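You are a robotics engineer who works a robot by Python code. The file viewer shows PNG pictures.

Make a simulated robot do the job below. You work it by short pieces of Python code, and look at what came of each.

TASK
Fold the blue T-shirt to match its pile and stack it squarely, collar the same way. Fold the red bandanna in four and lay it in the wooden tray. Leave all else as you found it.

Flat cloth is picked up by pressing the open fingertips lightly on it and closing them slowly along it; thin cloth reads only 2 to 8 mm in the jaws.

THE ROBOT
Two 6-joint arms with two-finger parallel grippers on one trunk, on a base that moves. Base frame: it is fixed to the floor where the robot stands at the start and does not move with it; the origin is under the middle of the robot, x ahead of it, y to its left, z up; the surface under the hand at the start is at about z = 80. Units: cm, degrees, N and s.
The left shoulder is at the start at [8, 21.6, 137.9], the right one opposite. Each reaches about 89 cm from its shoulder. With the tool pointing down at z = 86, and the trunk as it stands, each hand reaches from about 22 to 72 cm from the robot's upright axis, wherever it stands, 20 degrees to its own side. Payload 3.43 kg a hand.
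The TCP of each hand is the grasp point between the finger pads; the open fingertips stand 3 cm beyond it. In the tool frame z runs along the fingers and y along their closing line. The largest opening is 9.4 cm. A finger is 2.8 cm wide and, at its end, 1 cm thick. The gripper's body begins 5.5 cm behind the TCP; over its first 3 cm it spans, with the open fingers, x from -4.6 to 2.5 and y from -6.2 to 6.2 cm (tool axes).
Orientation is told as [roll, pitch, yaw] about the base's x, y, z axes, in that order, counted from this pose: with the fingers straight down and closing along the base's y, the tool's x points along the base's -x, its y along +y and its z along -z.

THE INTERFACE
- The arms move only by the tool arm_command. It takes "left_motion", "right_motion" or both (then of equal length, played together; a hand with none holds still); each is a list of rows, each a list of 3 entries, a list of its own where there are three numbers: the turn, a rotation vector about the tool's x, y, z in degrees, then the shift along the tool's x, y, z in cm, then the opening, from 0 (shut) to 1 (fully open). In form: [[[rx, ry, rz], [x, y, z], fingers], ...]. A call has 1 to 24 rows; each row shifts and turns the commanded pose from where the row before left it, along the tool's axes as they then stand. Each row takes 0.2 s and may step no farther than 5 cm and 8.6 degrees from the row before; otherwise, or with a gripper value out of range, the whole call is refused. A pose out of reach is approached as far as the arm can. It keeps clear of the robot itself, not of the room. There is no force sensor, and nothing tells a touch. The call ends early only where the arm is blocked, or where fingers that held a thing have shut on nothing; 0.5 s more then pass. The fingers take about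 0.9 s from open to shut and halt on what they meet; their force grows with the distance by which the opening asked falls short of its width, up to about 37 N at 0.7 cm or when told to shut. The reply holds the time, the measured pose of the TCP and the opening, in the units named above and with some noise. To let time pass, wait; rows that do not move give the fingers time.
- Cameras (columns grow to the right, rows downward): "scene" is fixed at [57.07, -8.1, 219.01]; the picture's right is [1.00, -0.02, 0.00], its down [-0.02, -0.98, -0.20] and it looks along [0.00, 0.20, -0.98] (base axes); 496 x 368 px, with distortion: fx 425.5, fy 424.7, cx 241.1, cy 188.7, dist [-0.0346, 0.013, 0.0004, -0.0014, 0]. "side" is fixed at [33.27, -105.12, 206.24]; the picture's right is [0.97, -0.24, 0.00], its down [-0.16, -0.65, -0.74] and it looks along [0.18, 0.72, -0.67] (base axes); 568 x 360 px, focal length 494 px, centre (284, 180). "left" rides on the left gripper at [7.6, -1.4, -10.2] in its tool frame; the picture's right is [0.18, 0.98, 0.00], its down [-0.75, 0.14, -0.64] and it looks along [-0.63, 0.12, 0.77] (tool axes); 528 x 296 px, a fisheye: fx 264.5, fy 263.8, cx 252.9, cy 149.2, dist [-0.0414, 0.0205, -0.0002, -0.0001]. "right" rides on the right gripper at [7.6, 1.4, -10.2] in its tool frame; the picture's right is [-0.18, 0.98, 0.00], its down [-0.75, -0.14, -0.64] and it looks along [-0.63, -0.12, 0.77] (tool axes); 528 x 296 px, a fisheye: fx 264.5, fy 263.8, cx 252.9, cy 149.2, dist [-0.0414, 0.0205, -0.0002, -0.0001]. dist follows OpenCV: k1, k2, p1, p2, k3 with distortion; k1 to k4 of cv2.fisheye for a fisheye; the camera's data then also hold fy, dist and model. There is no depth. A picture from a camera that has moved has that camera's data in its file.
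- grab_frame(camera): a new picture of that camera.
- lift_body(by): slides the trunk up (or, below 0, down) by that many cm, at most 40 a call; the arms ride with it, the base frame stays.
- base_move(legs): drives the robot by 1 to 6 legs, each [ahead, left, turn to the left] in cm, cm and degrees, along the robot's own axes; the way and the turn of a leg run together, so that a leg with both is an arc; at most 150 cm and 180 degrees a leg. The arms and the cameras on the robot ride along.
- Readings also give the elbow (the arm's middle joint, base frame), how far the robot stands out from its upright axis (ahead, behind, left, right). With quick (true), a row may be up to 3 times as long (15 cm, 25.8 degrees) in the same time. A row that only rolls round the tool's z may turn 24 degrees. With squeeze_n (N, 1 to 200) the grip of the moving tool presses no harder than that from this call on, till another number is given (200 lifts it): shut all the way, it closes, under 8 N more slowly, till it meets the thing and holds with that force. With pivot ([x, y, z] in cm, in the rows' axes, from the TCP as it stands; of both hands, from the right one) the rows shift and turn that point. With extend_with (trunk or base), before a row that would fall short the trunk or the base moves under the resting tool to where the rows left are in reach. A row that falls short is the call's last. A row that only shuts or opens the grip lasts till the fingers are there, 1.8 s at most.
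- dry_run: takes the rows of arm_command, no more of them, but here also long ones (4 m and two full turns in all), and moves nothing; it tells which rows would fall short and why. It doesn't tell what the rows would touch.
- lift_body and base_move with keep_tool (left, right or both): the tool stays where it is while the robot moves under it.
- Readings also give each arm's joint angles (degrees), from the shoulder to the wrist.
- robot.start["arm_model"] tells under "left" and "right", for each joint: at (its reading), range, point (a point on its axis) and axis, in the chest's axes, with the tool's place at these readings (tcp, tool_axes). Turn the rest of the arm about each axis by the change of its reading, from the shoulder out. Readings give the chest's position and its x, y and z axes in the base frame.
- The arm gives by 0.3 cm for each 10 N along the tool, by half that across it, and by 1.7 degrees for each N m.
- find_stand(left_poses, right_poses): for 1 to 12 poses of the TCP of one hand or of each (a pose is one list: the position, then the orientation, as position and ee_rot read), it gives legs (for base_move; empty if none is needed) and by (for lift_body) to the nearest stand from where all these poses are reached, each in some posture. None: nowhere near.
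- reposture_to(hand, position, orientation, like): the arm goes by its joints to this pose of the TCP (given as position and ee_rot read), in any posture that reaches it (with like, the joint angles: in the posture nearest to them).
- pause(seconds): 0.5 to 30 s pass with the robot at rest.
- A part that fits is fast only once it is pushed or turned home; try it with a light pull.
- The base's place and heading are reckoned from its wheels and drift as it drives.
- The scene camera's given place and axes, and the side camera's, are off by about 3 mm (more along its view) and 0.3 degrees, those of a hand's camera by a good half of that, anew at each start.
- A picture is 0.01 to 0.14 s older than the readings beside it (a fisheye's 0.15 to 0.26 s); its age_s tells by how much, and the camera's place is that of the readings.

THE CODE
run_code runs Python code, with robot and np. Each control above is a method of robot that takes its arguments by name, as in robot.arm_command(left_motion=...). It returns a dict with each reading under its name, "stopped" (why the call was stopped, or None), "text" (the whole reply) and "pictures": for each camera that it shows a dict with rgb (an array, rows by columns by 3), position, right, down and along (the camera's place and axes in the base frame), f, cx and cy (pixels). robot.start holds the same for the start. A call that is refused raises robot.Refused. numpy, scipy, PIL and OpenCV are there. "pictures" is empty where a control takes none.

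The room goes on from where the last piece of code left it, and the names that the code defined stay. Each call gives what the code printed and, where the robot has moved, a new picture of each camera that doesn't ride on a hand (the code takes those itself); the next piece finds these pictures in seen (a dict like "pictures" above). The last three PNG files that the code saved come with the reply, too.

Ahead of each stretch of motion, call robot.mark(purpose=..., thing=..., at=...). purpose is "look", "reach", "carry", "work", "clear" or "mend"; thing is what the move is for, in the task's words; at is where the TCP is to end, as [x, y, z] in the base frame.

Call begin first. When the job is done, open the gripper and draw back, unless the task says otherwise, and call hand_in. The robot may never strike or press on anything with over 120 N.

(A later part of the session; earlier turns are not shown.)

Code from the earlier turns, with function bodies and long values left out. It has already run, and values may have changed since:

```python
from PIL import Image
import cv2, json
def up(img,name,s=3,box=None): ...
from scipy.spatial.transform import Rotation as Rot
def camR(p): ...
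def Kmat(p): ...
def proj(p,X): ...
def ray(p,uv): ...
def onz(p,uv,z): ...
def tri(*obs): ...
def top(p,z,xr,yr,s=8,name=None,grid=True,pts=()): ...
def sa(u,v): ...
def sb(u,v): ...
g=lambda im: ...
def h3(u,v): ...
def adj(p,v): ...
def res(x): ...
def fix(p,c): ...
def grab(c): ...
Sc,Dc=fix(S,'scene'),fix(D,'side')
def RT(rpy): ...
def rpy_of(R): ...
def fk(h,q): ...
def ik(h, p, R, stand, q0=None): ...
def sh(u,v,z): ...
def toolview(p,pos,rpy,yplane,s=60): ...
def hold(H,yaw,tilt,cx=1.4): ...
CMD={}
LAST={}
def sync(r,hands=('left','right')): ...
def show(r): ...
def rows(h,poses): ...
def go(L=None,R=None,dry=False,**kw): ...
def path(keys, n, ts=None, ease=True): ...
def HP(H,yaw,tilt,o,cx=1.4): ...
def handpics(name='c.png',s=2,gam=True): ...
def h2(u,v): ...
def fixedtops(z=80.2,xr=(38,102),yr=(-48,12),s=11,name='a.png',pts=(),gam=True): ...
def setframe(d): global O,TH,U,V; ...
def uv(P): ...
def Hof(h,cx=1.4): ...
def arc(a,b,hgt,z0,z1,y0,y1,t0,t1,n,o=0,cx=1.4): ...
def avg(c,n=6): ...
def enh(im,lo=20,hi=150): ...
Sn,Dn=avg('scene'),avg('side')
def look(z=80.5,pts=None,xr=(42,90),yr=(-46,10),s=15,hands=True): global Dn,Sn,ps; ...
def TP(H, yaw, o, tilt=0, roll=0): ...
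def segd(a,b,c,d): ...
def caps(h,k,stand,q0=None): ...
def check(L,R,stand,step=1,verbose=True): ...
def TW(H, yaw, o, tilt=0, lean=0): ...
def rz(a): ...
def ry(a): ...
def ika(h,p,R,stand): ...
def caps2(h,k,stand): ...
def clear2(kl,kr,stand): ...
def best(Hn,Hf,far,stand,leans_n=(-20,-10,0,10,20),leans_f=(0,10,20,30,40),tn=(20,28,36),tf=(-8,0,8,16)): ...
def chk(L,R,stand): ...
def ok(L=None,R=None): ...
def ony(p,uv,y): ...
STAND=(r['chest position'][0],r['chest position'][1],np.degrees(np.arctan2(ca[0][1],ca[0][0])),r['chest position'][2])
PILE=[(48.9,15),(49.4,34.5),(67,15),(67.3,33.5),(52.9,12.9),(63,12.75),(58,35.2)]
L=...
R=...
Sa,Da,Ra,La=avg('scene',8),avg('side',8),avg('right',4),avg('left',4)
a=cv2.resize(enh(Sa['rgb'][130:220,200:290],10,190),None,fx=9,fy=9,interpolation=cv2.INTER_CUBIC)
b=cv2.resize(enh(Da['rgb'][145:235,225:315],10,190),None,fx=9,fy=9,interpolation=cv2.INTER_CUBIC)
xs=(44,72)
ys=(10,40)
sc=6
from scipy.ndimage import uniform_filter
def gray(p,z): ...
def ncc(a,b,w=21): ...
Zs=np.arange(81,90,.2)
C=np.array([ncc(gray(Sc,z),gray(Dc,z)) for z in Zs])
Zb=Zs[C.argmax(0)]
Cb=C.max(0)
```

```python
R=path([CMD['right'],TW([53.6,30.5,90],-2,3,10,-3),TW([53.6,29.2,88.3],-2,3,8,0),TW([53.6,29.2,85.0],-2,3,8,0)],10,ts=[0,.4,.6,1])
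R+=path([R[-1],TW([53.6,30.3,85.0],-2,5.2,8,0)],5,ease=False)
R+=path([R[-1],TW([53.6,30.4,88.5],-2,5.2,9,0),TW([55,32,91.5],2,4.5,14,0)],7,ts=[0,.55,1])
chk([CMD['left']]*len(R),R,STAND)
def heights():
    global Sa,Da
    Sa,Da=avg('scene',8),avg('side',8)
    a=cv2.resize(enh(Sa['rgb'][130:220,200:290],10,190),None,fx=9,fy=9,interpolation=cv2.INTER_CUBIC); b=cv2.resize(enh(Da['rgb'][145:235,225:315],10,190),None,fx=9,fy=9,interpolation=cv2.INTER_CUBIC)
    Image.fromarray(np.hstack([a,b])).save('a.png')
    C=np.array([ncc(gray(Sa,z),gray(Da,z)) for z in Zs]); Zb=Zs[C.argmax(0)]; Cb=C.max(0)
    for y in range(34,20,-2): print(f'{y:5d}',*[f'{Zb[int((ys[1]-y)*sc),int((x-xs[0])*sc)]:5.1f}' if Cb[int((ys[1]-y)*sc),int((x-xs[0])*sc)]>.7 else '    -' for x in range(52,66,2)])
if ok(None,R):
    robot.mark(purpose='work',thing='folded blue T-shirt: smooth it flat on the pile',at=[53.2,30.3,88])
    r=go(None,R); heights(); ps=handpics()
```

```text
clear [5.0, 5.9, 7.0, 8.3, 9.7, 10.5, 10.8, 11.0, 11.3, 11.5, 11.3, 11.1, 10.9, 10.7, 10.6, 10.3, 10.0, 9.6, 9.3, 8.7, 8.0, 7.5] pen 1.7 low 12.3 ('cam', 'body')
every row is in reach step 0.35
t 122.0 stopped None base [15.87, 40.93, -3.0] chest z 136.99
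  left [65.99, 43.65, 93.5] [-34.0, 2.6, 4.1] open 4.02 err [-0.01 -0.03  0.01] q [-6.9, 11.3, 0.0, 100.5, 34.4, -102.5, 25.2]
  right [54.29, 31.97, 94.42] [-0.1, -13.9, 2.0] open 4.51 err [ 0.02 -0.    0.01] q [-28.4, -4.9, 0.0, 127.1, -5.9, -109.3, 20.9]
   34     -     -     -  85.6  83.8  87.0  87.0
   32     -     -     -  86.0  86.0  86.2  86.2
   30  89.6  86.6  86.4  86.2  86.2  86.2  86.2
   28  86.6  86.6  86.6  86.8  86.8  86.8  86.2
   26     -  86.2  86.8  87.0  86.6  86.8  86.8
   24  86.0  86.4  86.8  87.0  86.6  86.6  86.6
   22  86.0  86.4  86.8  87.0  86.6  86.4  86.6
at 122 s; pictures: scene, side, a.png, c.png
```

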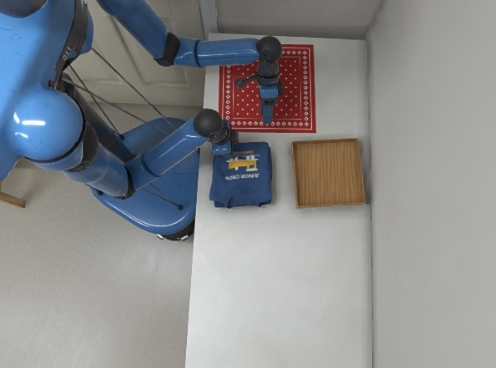

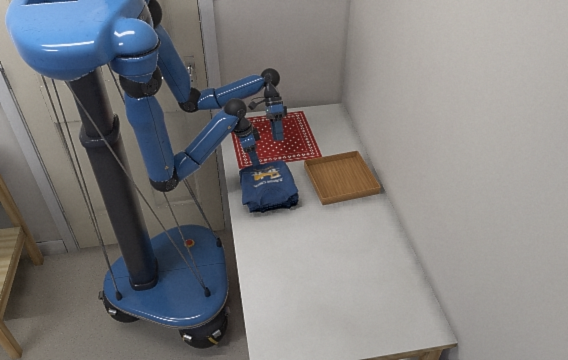

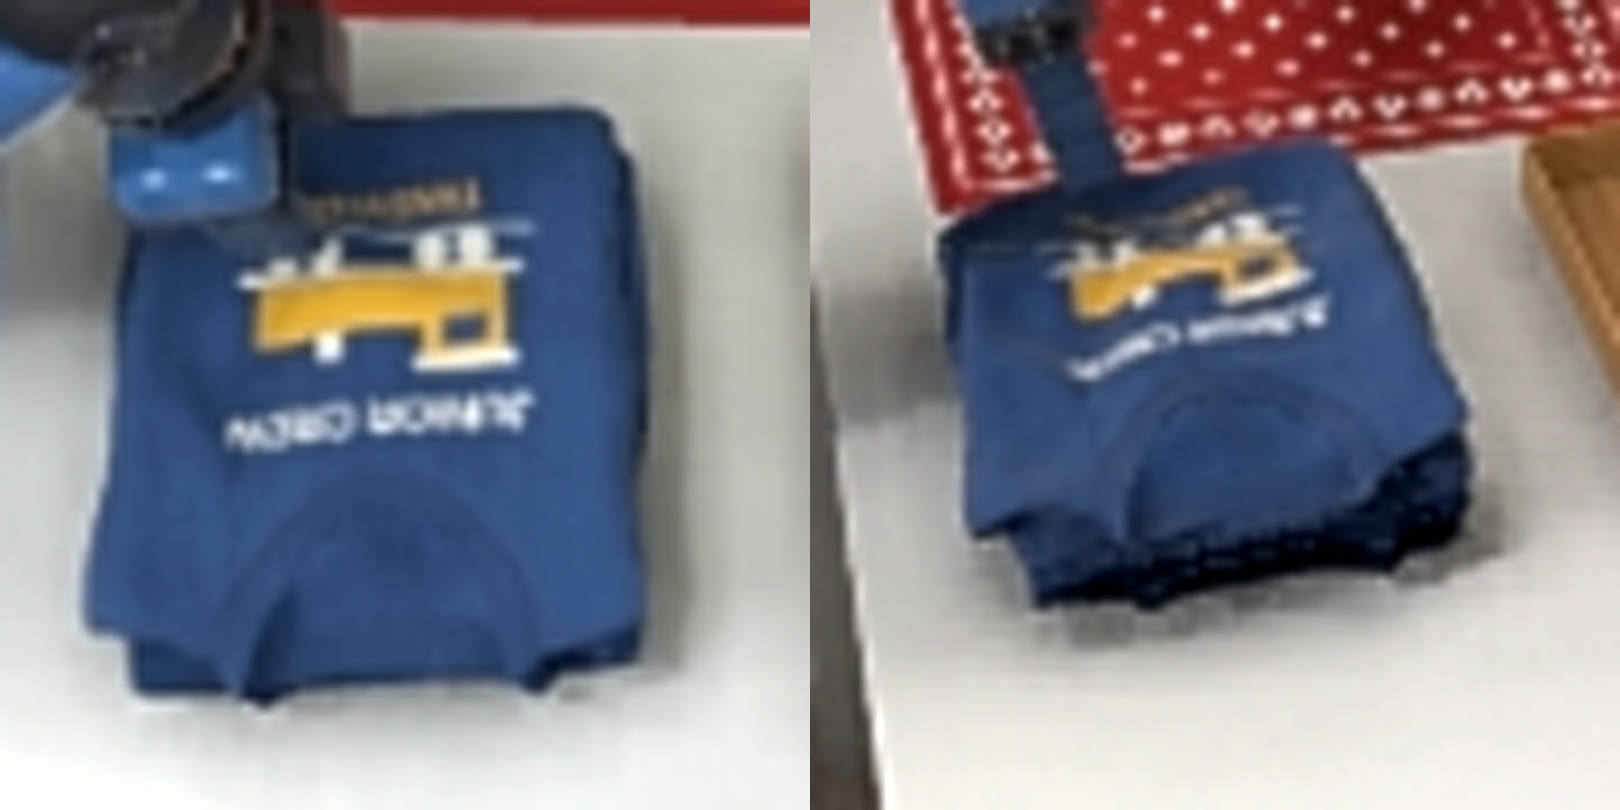

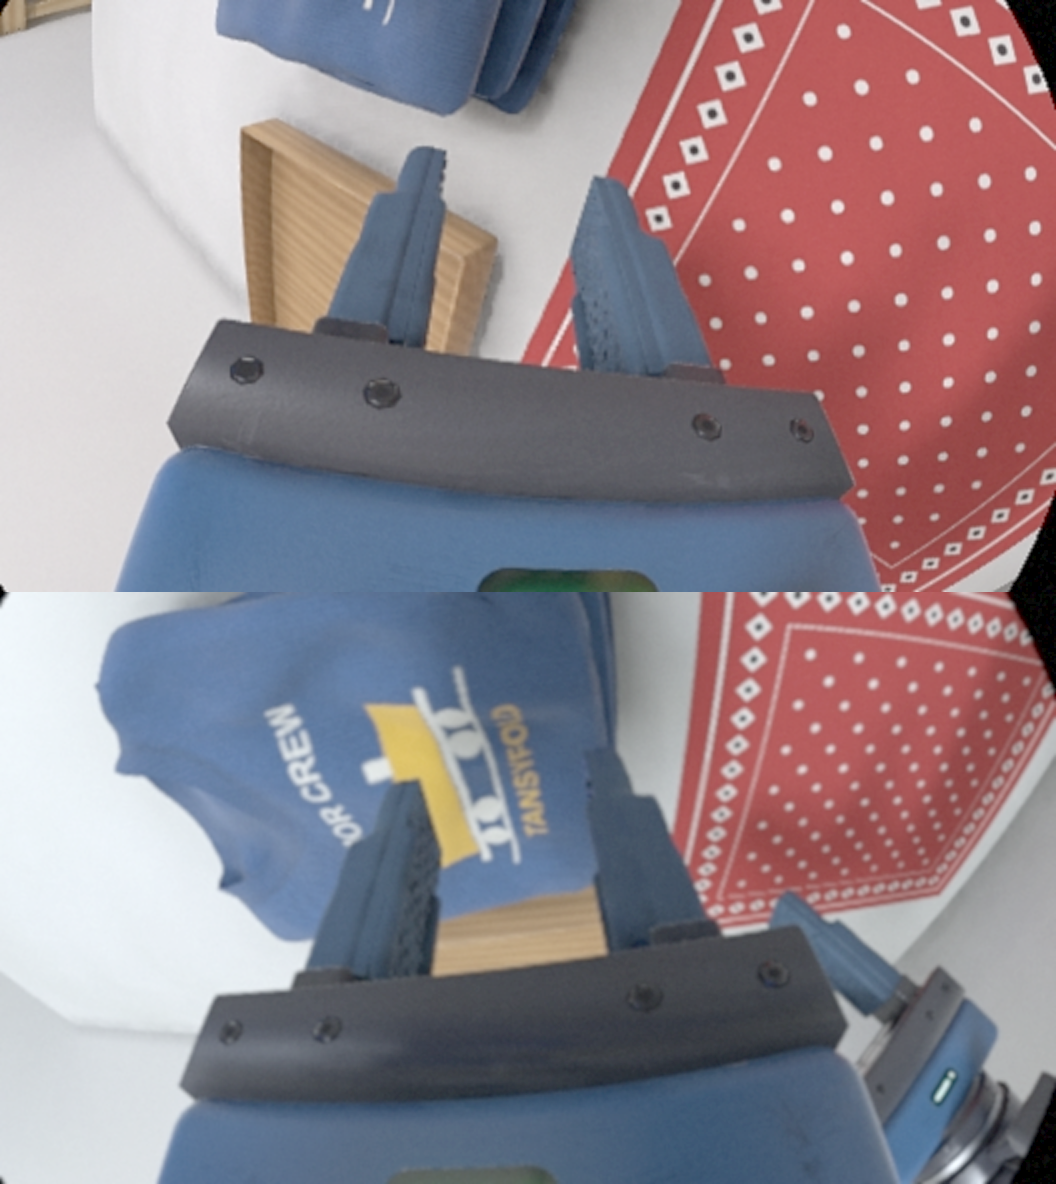

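```python
A=[];bb=[]
for p,a_,b_ in[(Sc,sa(778,80),sa(808,15)),(Dc,sb(567,50),sb(571,5))]:
    d=ray(p,a_)[:2]+ray(p,b_)[:2]; n=np.array([-d[1],d[0]]); A.append(n); bb.append(n@p['position'][:2])
print('room corner',np.linalg.solve(np.array(A),np.array(bb)))
BT=np.radians(-1.6); BU=np.array([np.cos(BT),np.sin(BT),0]); BV=np.array([-BU[1],BU[0],0]); BO=np.array([67.53,57.66,0])+[-.2,.35,0]
def bd(u,v,z): return BO+u*BU+v*BV+[0,0,z]
top(La,80.05,(46,90),(36,80),22,'a.png',pts=[bd(a,b,0) for a in(-16.85,0,16.85) for b in(-16.8,0,16.8)])
def TB(H,yaw,o,tilt=0,fwd=0):
    # fwd: about the base y axis; + makes the fingers point toward +x
    R=Rot.from_euler('y',-fwd,degrees=True).as_matrix()@RT([0,-tilt,yaw])
    return (np.array(H,float)-R@np.array([0,0,3.]),R,o)
for u,z,f in[(0,80,0),(2,88,14),(5,96.5,32),(0,93,34),(-6,87,34),(-11.5,81.5,35)]:
    c=clear2(TB(bd(u,14.3,z),88.4,0,8,f),TB(bd(u,-14.3,z),88.4,0,14,f),STAND); print(u,z,round(c[0],1),round(c[1],1),[round(c[i][k]) for i in(4,5) for k in('q1','q6','D','r')],c[4]['W'].round(),c[4]['E'].round())
```

```text
room corner [105.02771938  78.73324105]
0 80 15.1 0 [12, 97, 55, 43, -26, 88, 59, 48] [ 68.  69. 103.] [ 36.  64. 102.]
2 88 15.0 0 [13, 97, 48, 40, -28, 90, 52, 45] [ 64.  69. 111.] [ 34.  64. 102.]
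5 96.5 15.0 0 [13, 91, 42, 36, -30, 86, 47, 41] [ 60.  69. 116.] [ 32.  64. 101.]
0 93 15.0 0 [16, 83, 39, 30, -34, 80, 44, 36] [ 55.  69. 112.] [ 26.  62. 101.]
-6 87 15.0 0 [19, 71, 39, 25, -40, 70, 44, 32] [ 49.  69. 106.] [ 18.  60. 101.]
-11.5 81.5 15.0 0 [24, 57, 41, 19, -47, 60, 46, 27] [ 43.  69. 101.] [ 13.  58. 103.]
at 122 s; pictures: a.png
```

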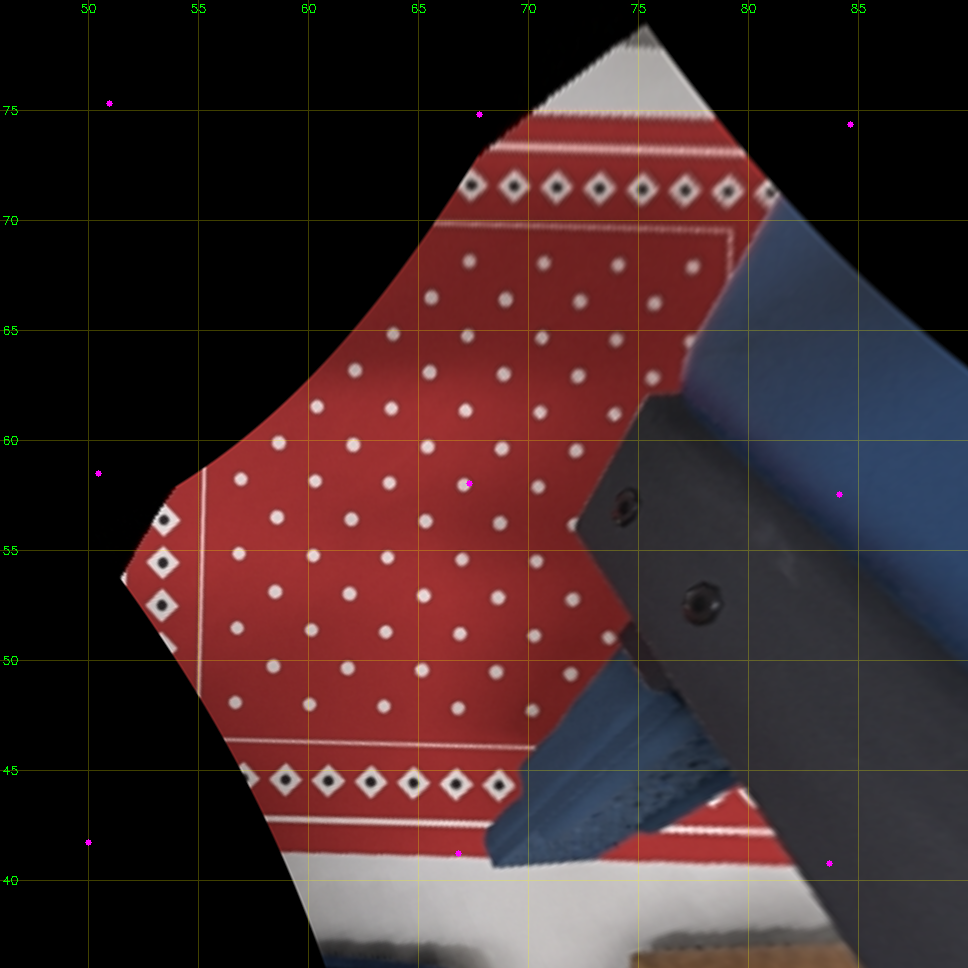

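```python
BO=np.array([67.1,58.0,0])
L=path([CMD['left'],TW([67,58,89],48,4,4,-10),TB(bd(0,14.4,82.6),88.4,4,8)],16,ts=[0,.5,1]); R=path([CMD['right'],TW([61,39,90.5],45,4,14,0),TB(bd(0,-14.3,82.8),88.4,4,13)],16,ts=[0,.5,1])
chk(L,R,STAND)
if ok(L,R):
    robot.mark(purpose='reach',thing='red bandanna: both ends of its middle line',at=bd(0,14.4,83).round(1).tolist())
    r=go(L,R); ps=handpics()
    a=top(ps['left'],80.1,(59,76),(62,79),40,pts=[bd(0,14.4,0)]); b=top(ps['right'],80.1,(58,75),(37,54),40,pts=[bd(0,-14.3,0)]); Image.fromarray(np.hstack([a,b])).save('b.png')
```

```text
clear [7.3, 7.2, 7.1, 7.0, 7.0, 7.1, 7.4, 7.9, 8.7, 9.7, 10.7, 11.8, 12.9, 13.7, 14.4, 15.0] pen 0 low 9.9 ('cam', 'body')
every row is in reach step 0.93
t 125.7 stopped None base [15.87, 40.93, -3.0] chest z 136.99
  left [67.44, 71.97, 85.59] [0.0, -8.1, 88.6] open 4.02 err [-0.05 -0.01  0.02] q [12.1, 12.0, 0.0, 91.2, -8.2, -101.5, 77.7]
  right [66.69, 43.03, 85.71] [-0.1, -13.0, 88.7] open 3.91 err [ 0.01 -0.   -0.01] q [-26.7, 20.0, 0.0, 79.4, 11.8, -93.6, -63.6]
at 126 s; pictures: scene, side, c.png, b.png
```

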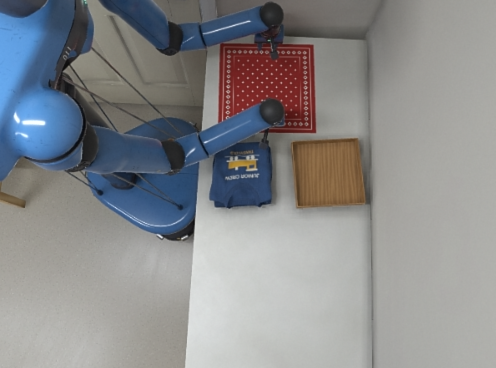

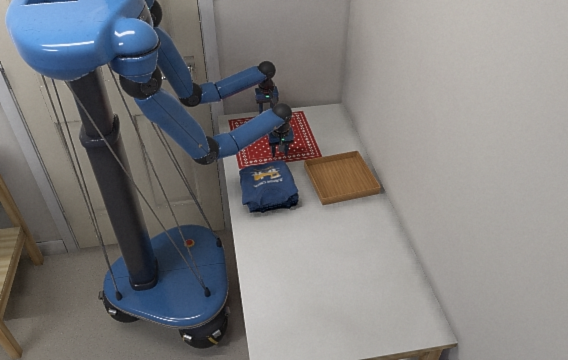

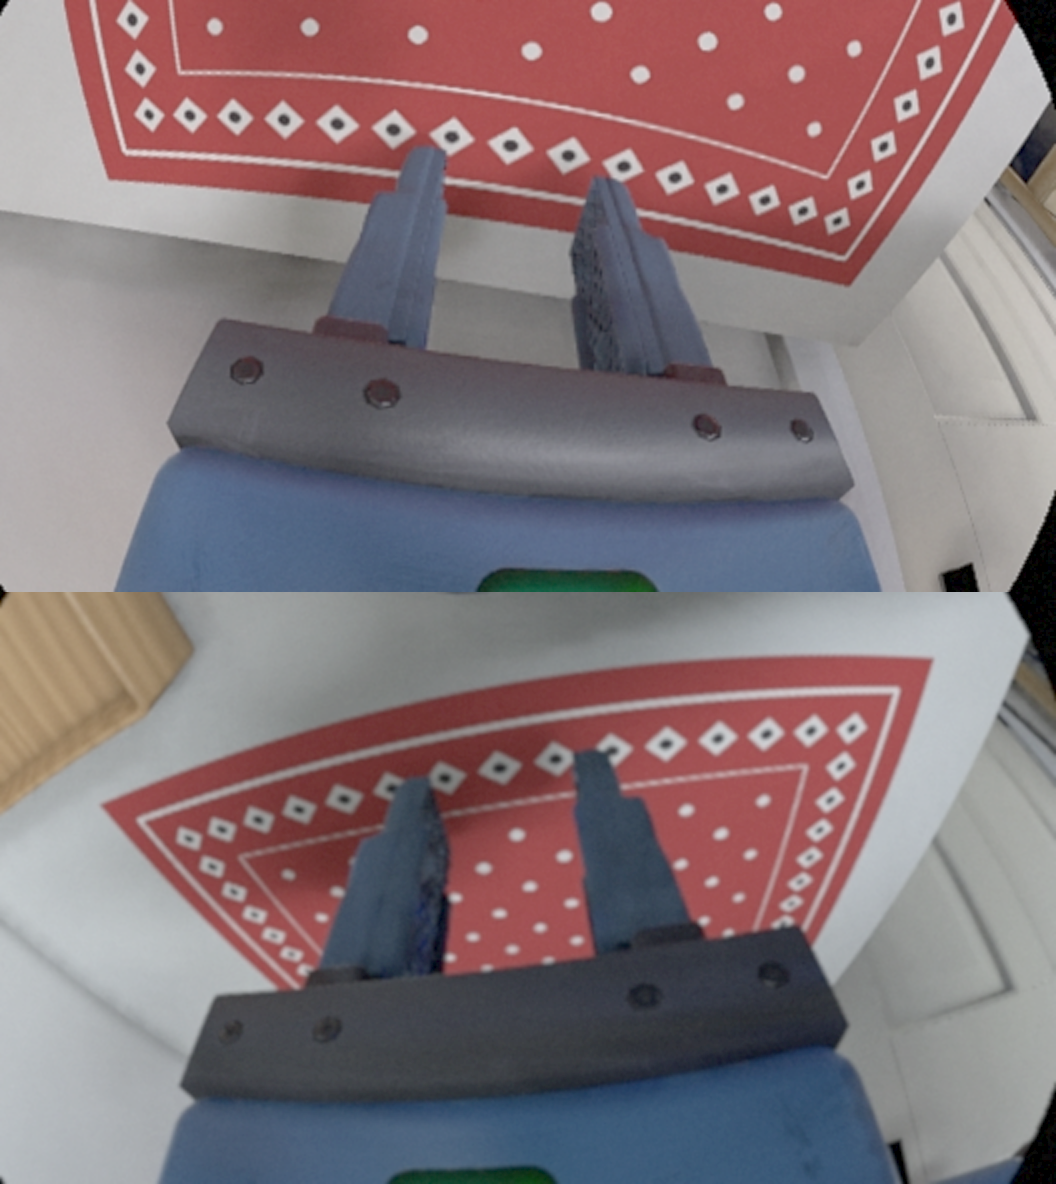

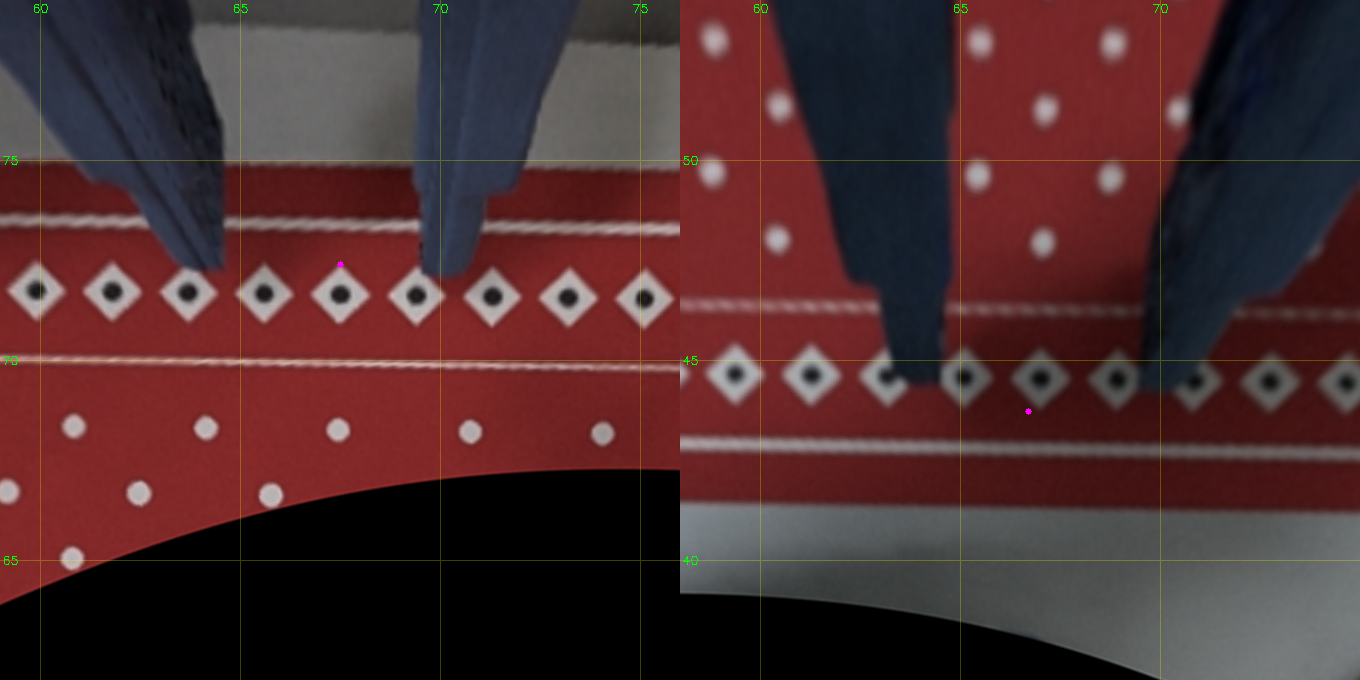

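```python
tgt={}
for h,cs,dia in[('left',[(445,150),(594,177)],(510,146)),('right',[(427,778),(575,752)],(499,767))]:
    p0=np.array(LAST[h+'_position']); Rm=RT(LAST[h+'_ee_rot']); corner=p0+Rm@[1.4,0,3]
    seen_=np.mean([onz(ps[h],h2(*c),corner[2]) for c in cs],0); d=onz(ps[h],h2(*dia),80.1)
    print(h,corner.round(2),seen_.round(2),d.round(2)); tgt[h]=d[0]+(corner-seen_)[0]*1.1
print(tgt)
pL=np.array([tgt['left']+.02,72.5]); pR=np.array([tgt['right']-.02,43.8])
L=path([CMD['left'],TB([*pL,79.85+.195],88.6,4,8)],4); R=path([CMD['right'],TB([*pR,79.85+.315],88.6,4,13)],4)
r=go(L,R); ps=handpics()
```

```text
left [67.42 71.01 82.42] [67.3  70.75 82.42] [67.5  71.67 80.1 ]
right [66.68 42.34 82.47] [66.62 42.5  82.47] [67.01 44.5  80.1 ]
{'left': np.float64(67.63073140291063), 'right': np.float64(67.06979380711451)}
t 126.8 stopped None base [15.87, 40.93, -3.0] chest z 137.01
  left [67.56, 72.0, 83.28] [-0.1, -8.2, 88.5] open 4.0 err [-0.08 -0.08  0.26] q [12.1, 12.0, 0.0, 86.7, -8.1, -97.1, 78.2]
  right [67.02, 43.05, 83.34] [-0.2, -13.1, 88.6] open 3.92 err [-0.01 -0.08  0.25] q [-26.5, 20.7, 0.0, 73.9, 11.7, -88.9, -64.6]
at 127 s; pictures: scene, side, c.png
```

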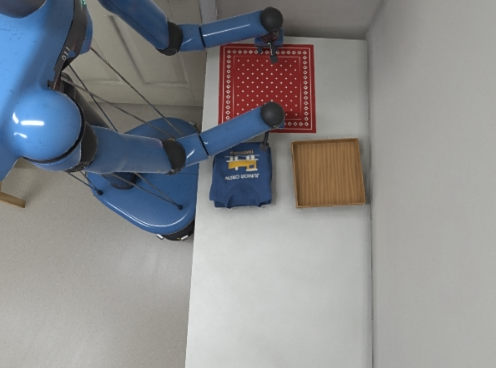

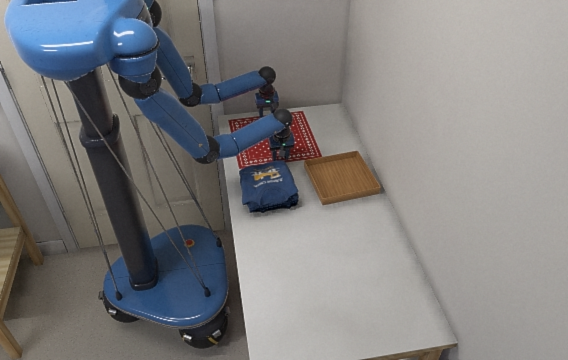

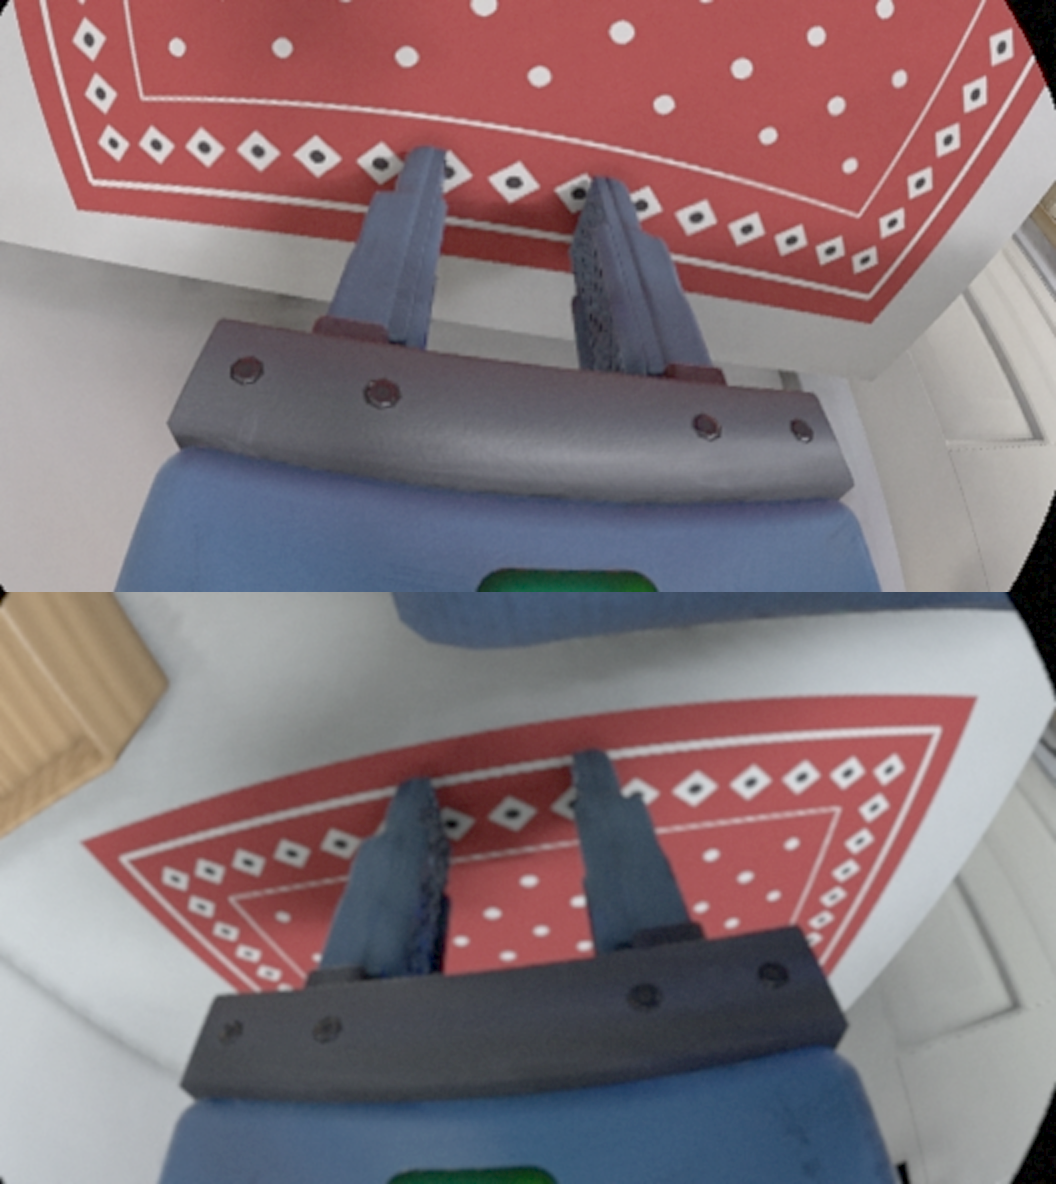

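```python
L=path([CMD['left'],(CMD['left'][0],CMD['left'][1],0)],11,ease=False); R=path([CMD['right'],(CMD['right'][0],CMD['right'][1],0)],11,ease=False)
r=go(L+[L[-1]],R+[R[-1]]); look(z=80.1,xr=(44,92),yr=(34,82),s=15,pts=[])
```

```text
t 132.4 stopped None base [15.87, 40.93, -3.0] chest z 136.99
  left [67.64, 72.0, 83.27] [-0.1, -7.9, 88.6] open 0.18 err [-0.   -0.08  0.25] q [12.2, 12.1, 0.0, 86.7, -7.8, -97.2, 78.2]
  right [67.07, 43.07, 83.35] [-0.1, -13.3, 88.8] open 0.17 err [ 0.04 -0.06  0.26] q [-26.4, 20.7, 0.0, 73.9, 12.0, -89.0, -64.9]
at 132 s; pictures: scene, side, a.png, c.png
```

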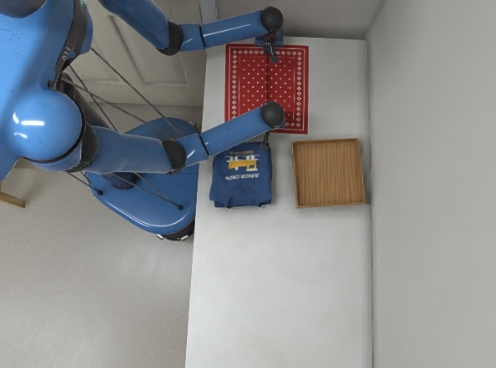

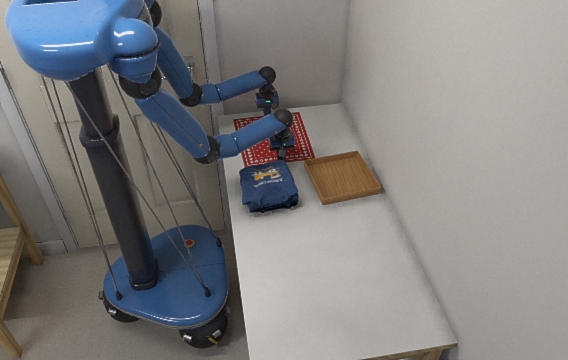

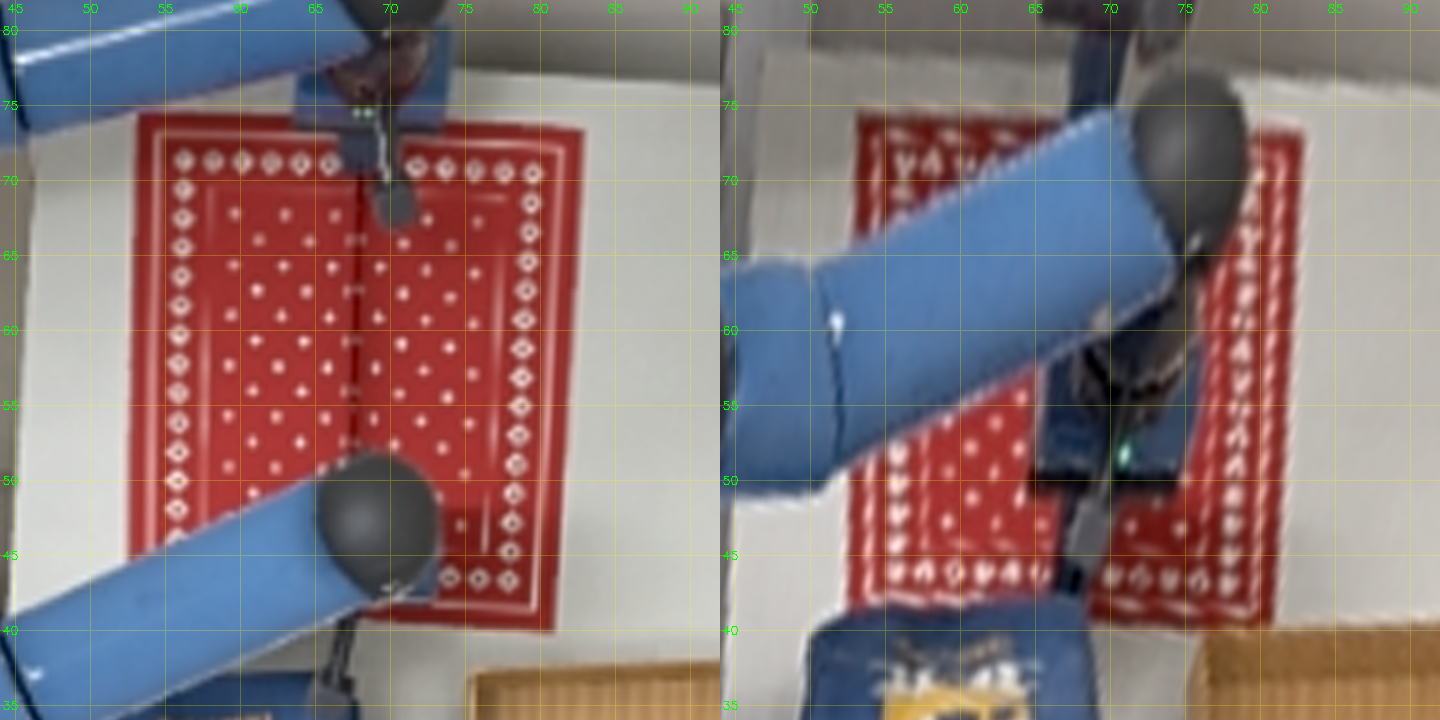

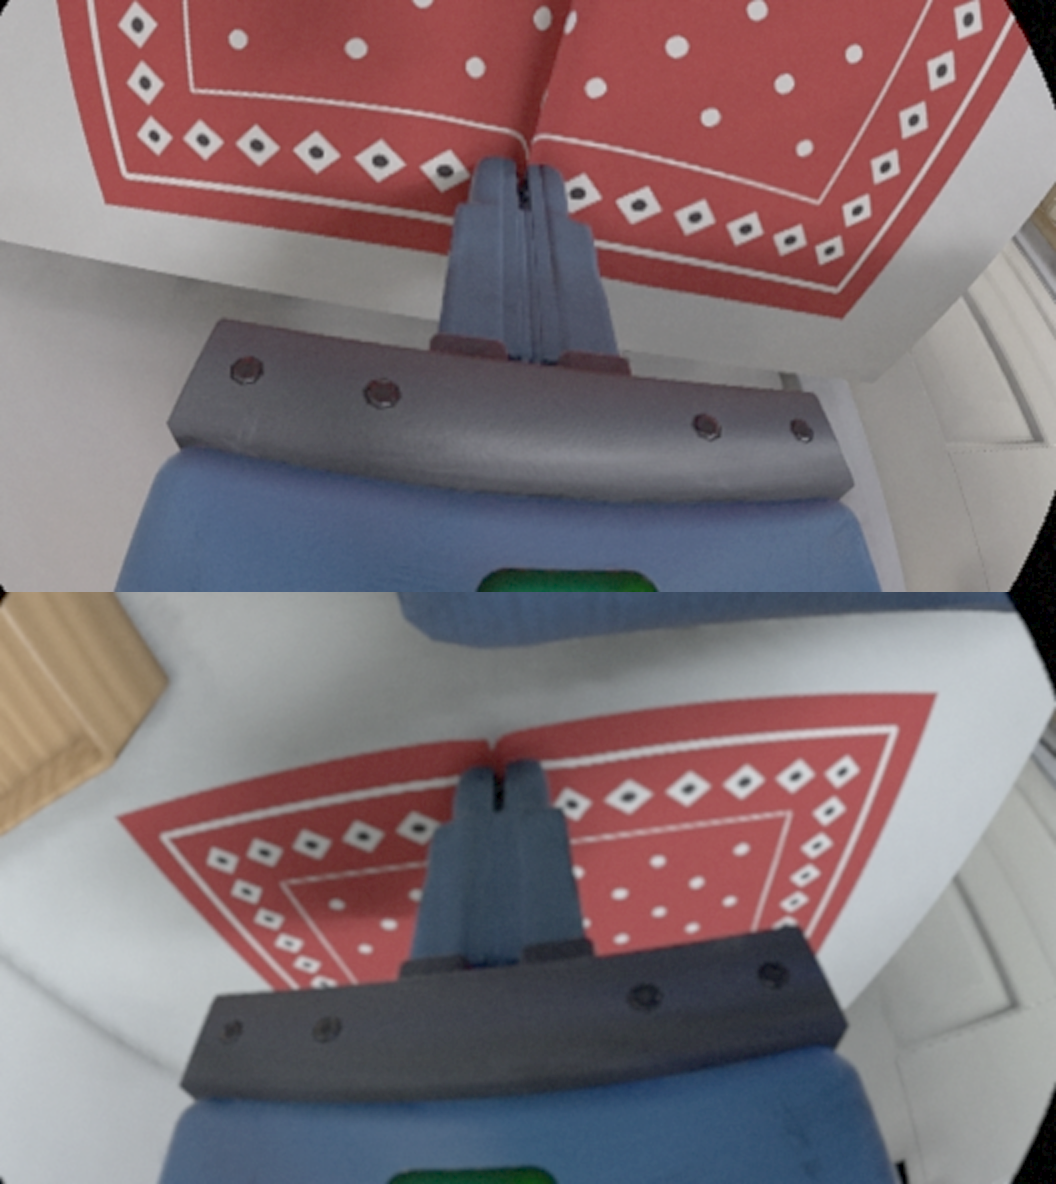

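```python
print([onz(ps['right'],h2(*c),80.1).round(2) for c in[(117,817),(937,693),(493,740)]],[onz(ps['left'],h2(*c),80.1).round(2) for c in[(106,203),(844,318)]])
def both(keys,n,ts=None,ease=True):
    return (path([CMD['left']]+[TB([pL[0]+u,pL[1]+v,z],88.6,o,8,f) for u,v,z,f,o in keys],n,ts,ease),
            path([CMD['right']]+[TB([pR[0]+u,pR[1]+v,z+.12],88.6,o,13,f) for u,v,z,f,o in keys],n,ts,ease))
L,R=both([(0,0,84,2,0),(1,0,91,11,0),(4.5,0,96.5,18,0)],14,[0,.25,.63,1])
chk(L,R,STAND)
if ok(L,R):
    robot.mark(purpose='work',thing='red bandanna: first fold',at=[54.5,72,84])
    r=go(L,R); ps=handpics(); up(avg('side')['rgb'],'b.png',7,(215,70,355,200)); up(avg('scene')['rgb'],'a.png',6,(200,0,360,160))
```

```text
[array([80.5 , 40.61, 80.1 ]), array([52.6 , 41.55, 80.1 ]), array([67.01, 41.69, 80.1 ])] [array([82.44, 73.93, 80.1 ]), array([53.  , 74.87, 80.1 ])]
clear [15.0, 15.0, 15.0, 15.0, 15.0, 15.0, 15.0, 15.0, 15.0, 15.0, 15.0, 15.0, 15.0, 15.0] pen 0 low 8.0 ('cam', 'body')
every row is in reach step 0.35
t 135.7 stopped None base [15.87, 40.93, -3.0] chest z 136.99
  left [71.22, 72.01, 99.37] [-18.1, -8.1, 91.1] open 0.18 err [-0.   -0.07  0.05] q [12.8, 14.6, 0.0, 111.7, -5.1, -107.1, 77.6]
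  right [70.7, 43.09, 99.35] [-18.6, -12.8, 92.9] open 0.17 err [ 0.07 -0.04 -0.04] q [-27.8, 21.8, 0.0, 100.0, 4.3, -99.7, -64.3]
at 137 s; pictures: scene, side, c.png, b.png, a.png
```

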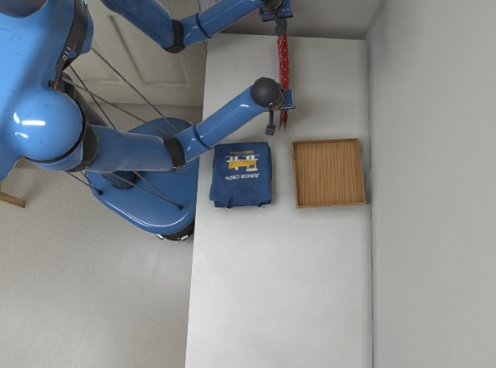

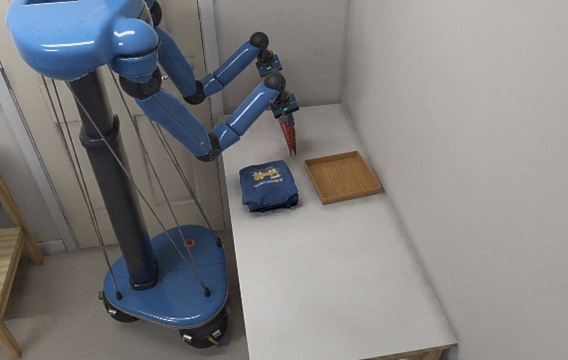

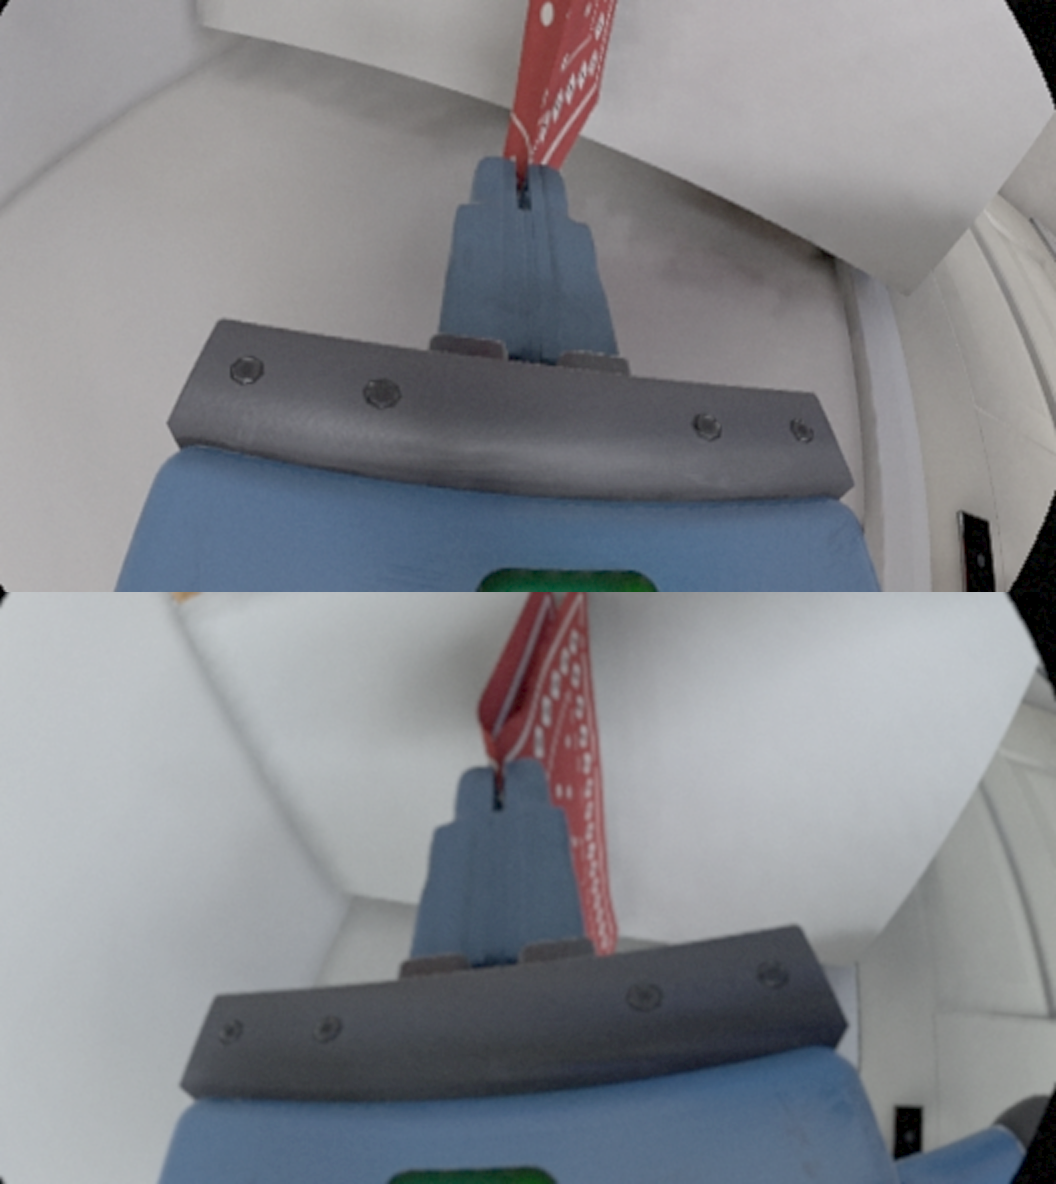

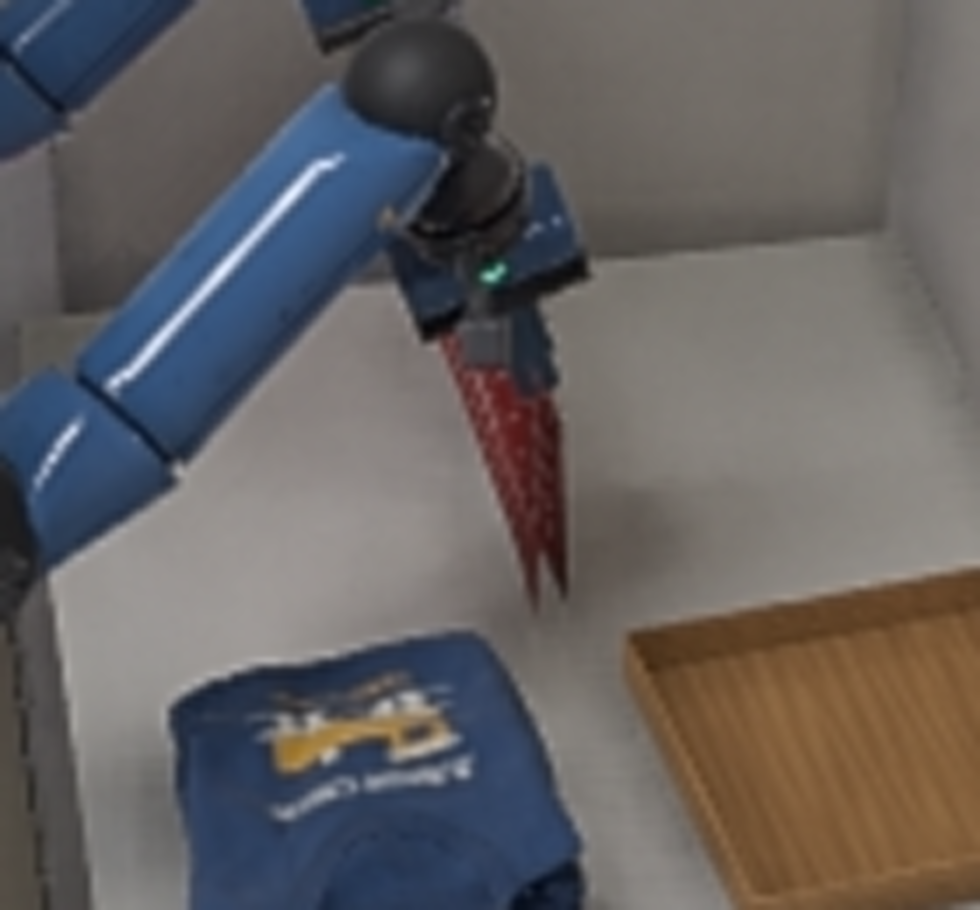

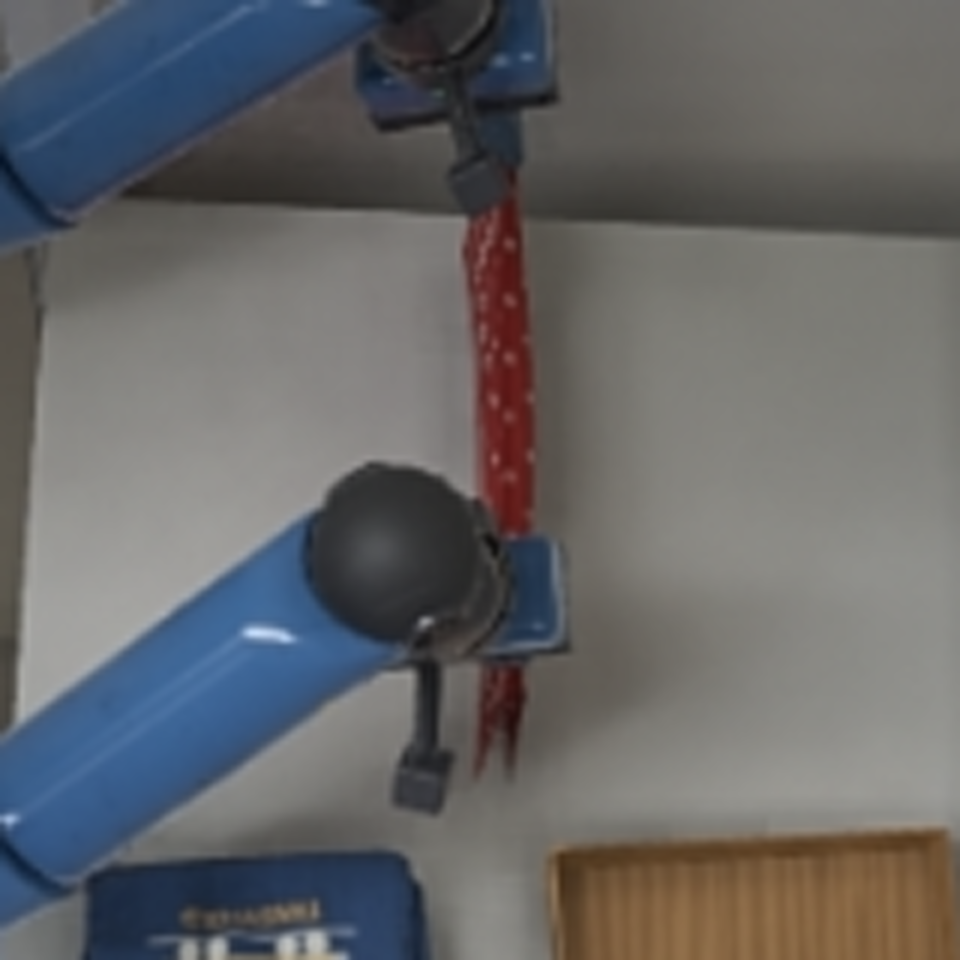

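```python
L,R=both([(2.2,0,94.5,21,0),(-2,0,92.2,25,0),(-8.5,-.2,86.3,30,0),(-13.8,-.3,81.2,33,0)],18,[0,.15,.36,.7,1])
chk(L,R,STAND)
if ok(L,R):
    r=go(L,R); look(z=80.2,xr=(40,88),yr=(34,82),s=15,pts=[])
```

```text
clear [15.0, 15.0, 15.0, 15.0, 15.0, 15.0, 15.0, 15.0, 15.0, 15.0, 15.0, 15.0, 14.9, 14.9, 14.9, 14.9, 14.9, 14.9] pen 0 low 4.8 ('cam', 'body')
left hand would fall short: row 15, 16, 17, 18 (row 15: the arm would meet the robot's body; short by 1.1 cm and 0.0 degrees; no clear posture reaches the last pose from here; it does with the base 7.1 cm ahead and 7.1 to the left; it does with the tool turned by [-1.0, 15.0, 2.0] degrees about the base axes; with extend_with the robot looks for a place from which the rows are in reach) step 0.39
at 137 s; pictures: scene, side
```

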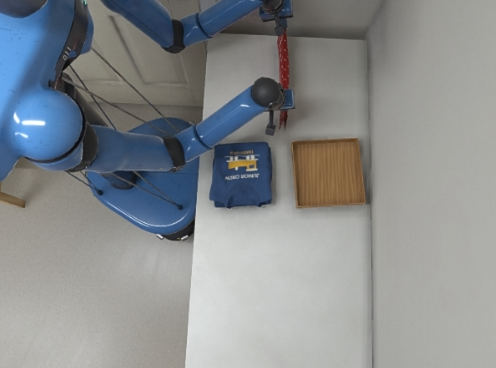

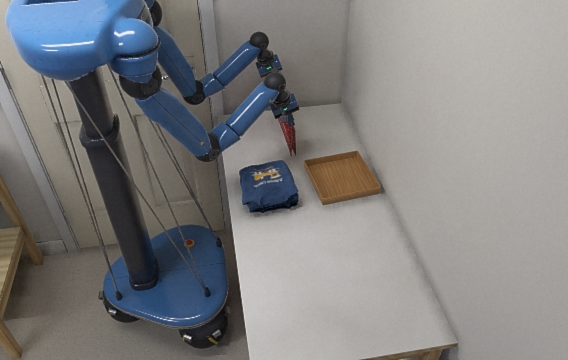

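```python
for f in(30,26,22,18):
    L,R=both([(2.2,-.6,94.5,19,0),(-2,-1.2,92.2,20,0),(-8.2,-1.4,86.3,(20+f)/2,0),(-13.3,-1.5,81.2,f,0)],18,[0,.15,.36,.7,1])
    e=TB([pL[0]-14.8,pL[1]-1.5,81.9],88.6,3,8,f); e2=TB([pR[0]-14.8,pR[1]-1.5,82.0],88.6,3,13,f)
    if ok(L+[e],R+[e2]): break
else: f=None
print(f)
if f:
    chk(L,R,STAND); r=go(L,R); look(z=80.2,xr=(40,88),yr=(34,82),s=15,pts=[])
```

```text
left hand would fall short: row 18, 19 (row 18: the arm would meet the robot's body; short by 0.6 cm and 0.0 degrees; no clear posture reaches the last pose from here; it does with the base 7.1 cm ahead and 7.1 to the left; it does with the tool turned by [-1.0, 15.0, 2.0] degrees about the base axes; with extend_with the robot looks for a place from which the rows are in reach) step 0.38
left hand would fall short: row 19 (row 19: the arm would meet the robot's body; short by 0.6 cm and 0.0 degrees; the last pose is in reach with the trunk moved by -10.0 cm; with extend_with the robot looks for a place from which the rows are in reach) step 0.37
every row is in reach step 0.37
22
clear [15.0, 15.0, 15.0, 15.0, 15.0, 15.0, 15.0, 15.0, 15.0, 15.0, 15.0, 15.0, 15.0, 15.0, 15.0, 15.0, 15.0, 15.0] pen 0 low 6.4 ('cam', 'body')
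t 140.8 stopped None base [15.87, 40.93, -3.0] chest z 136.99
  left [53.19, 70.49, 84.01] [-22.1, -8.2, 91.6] open 0.18 err [-0.04 -0.09  0.06] q [17.5, -22.9, 0.0, 120.7, -2.6, -74.4, 75.6]
  right [52.67, 41.58, 84.01] [-22.7, -12.5, 93.7] open 0.17 err [ 0.03 -0.05 -0.01] q [-41.6, -11.2, 0.0, 110.9, -3.5, -74.2, -52.3]
at 142 s; pictures: scene, side, a.png, c.png
```

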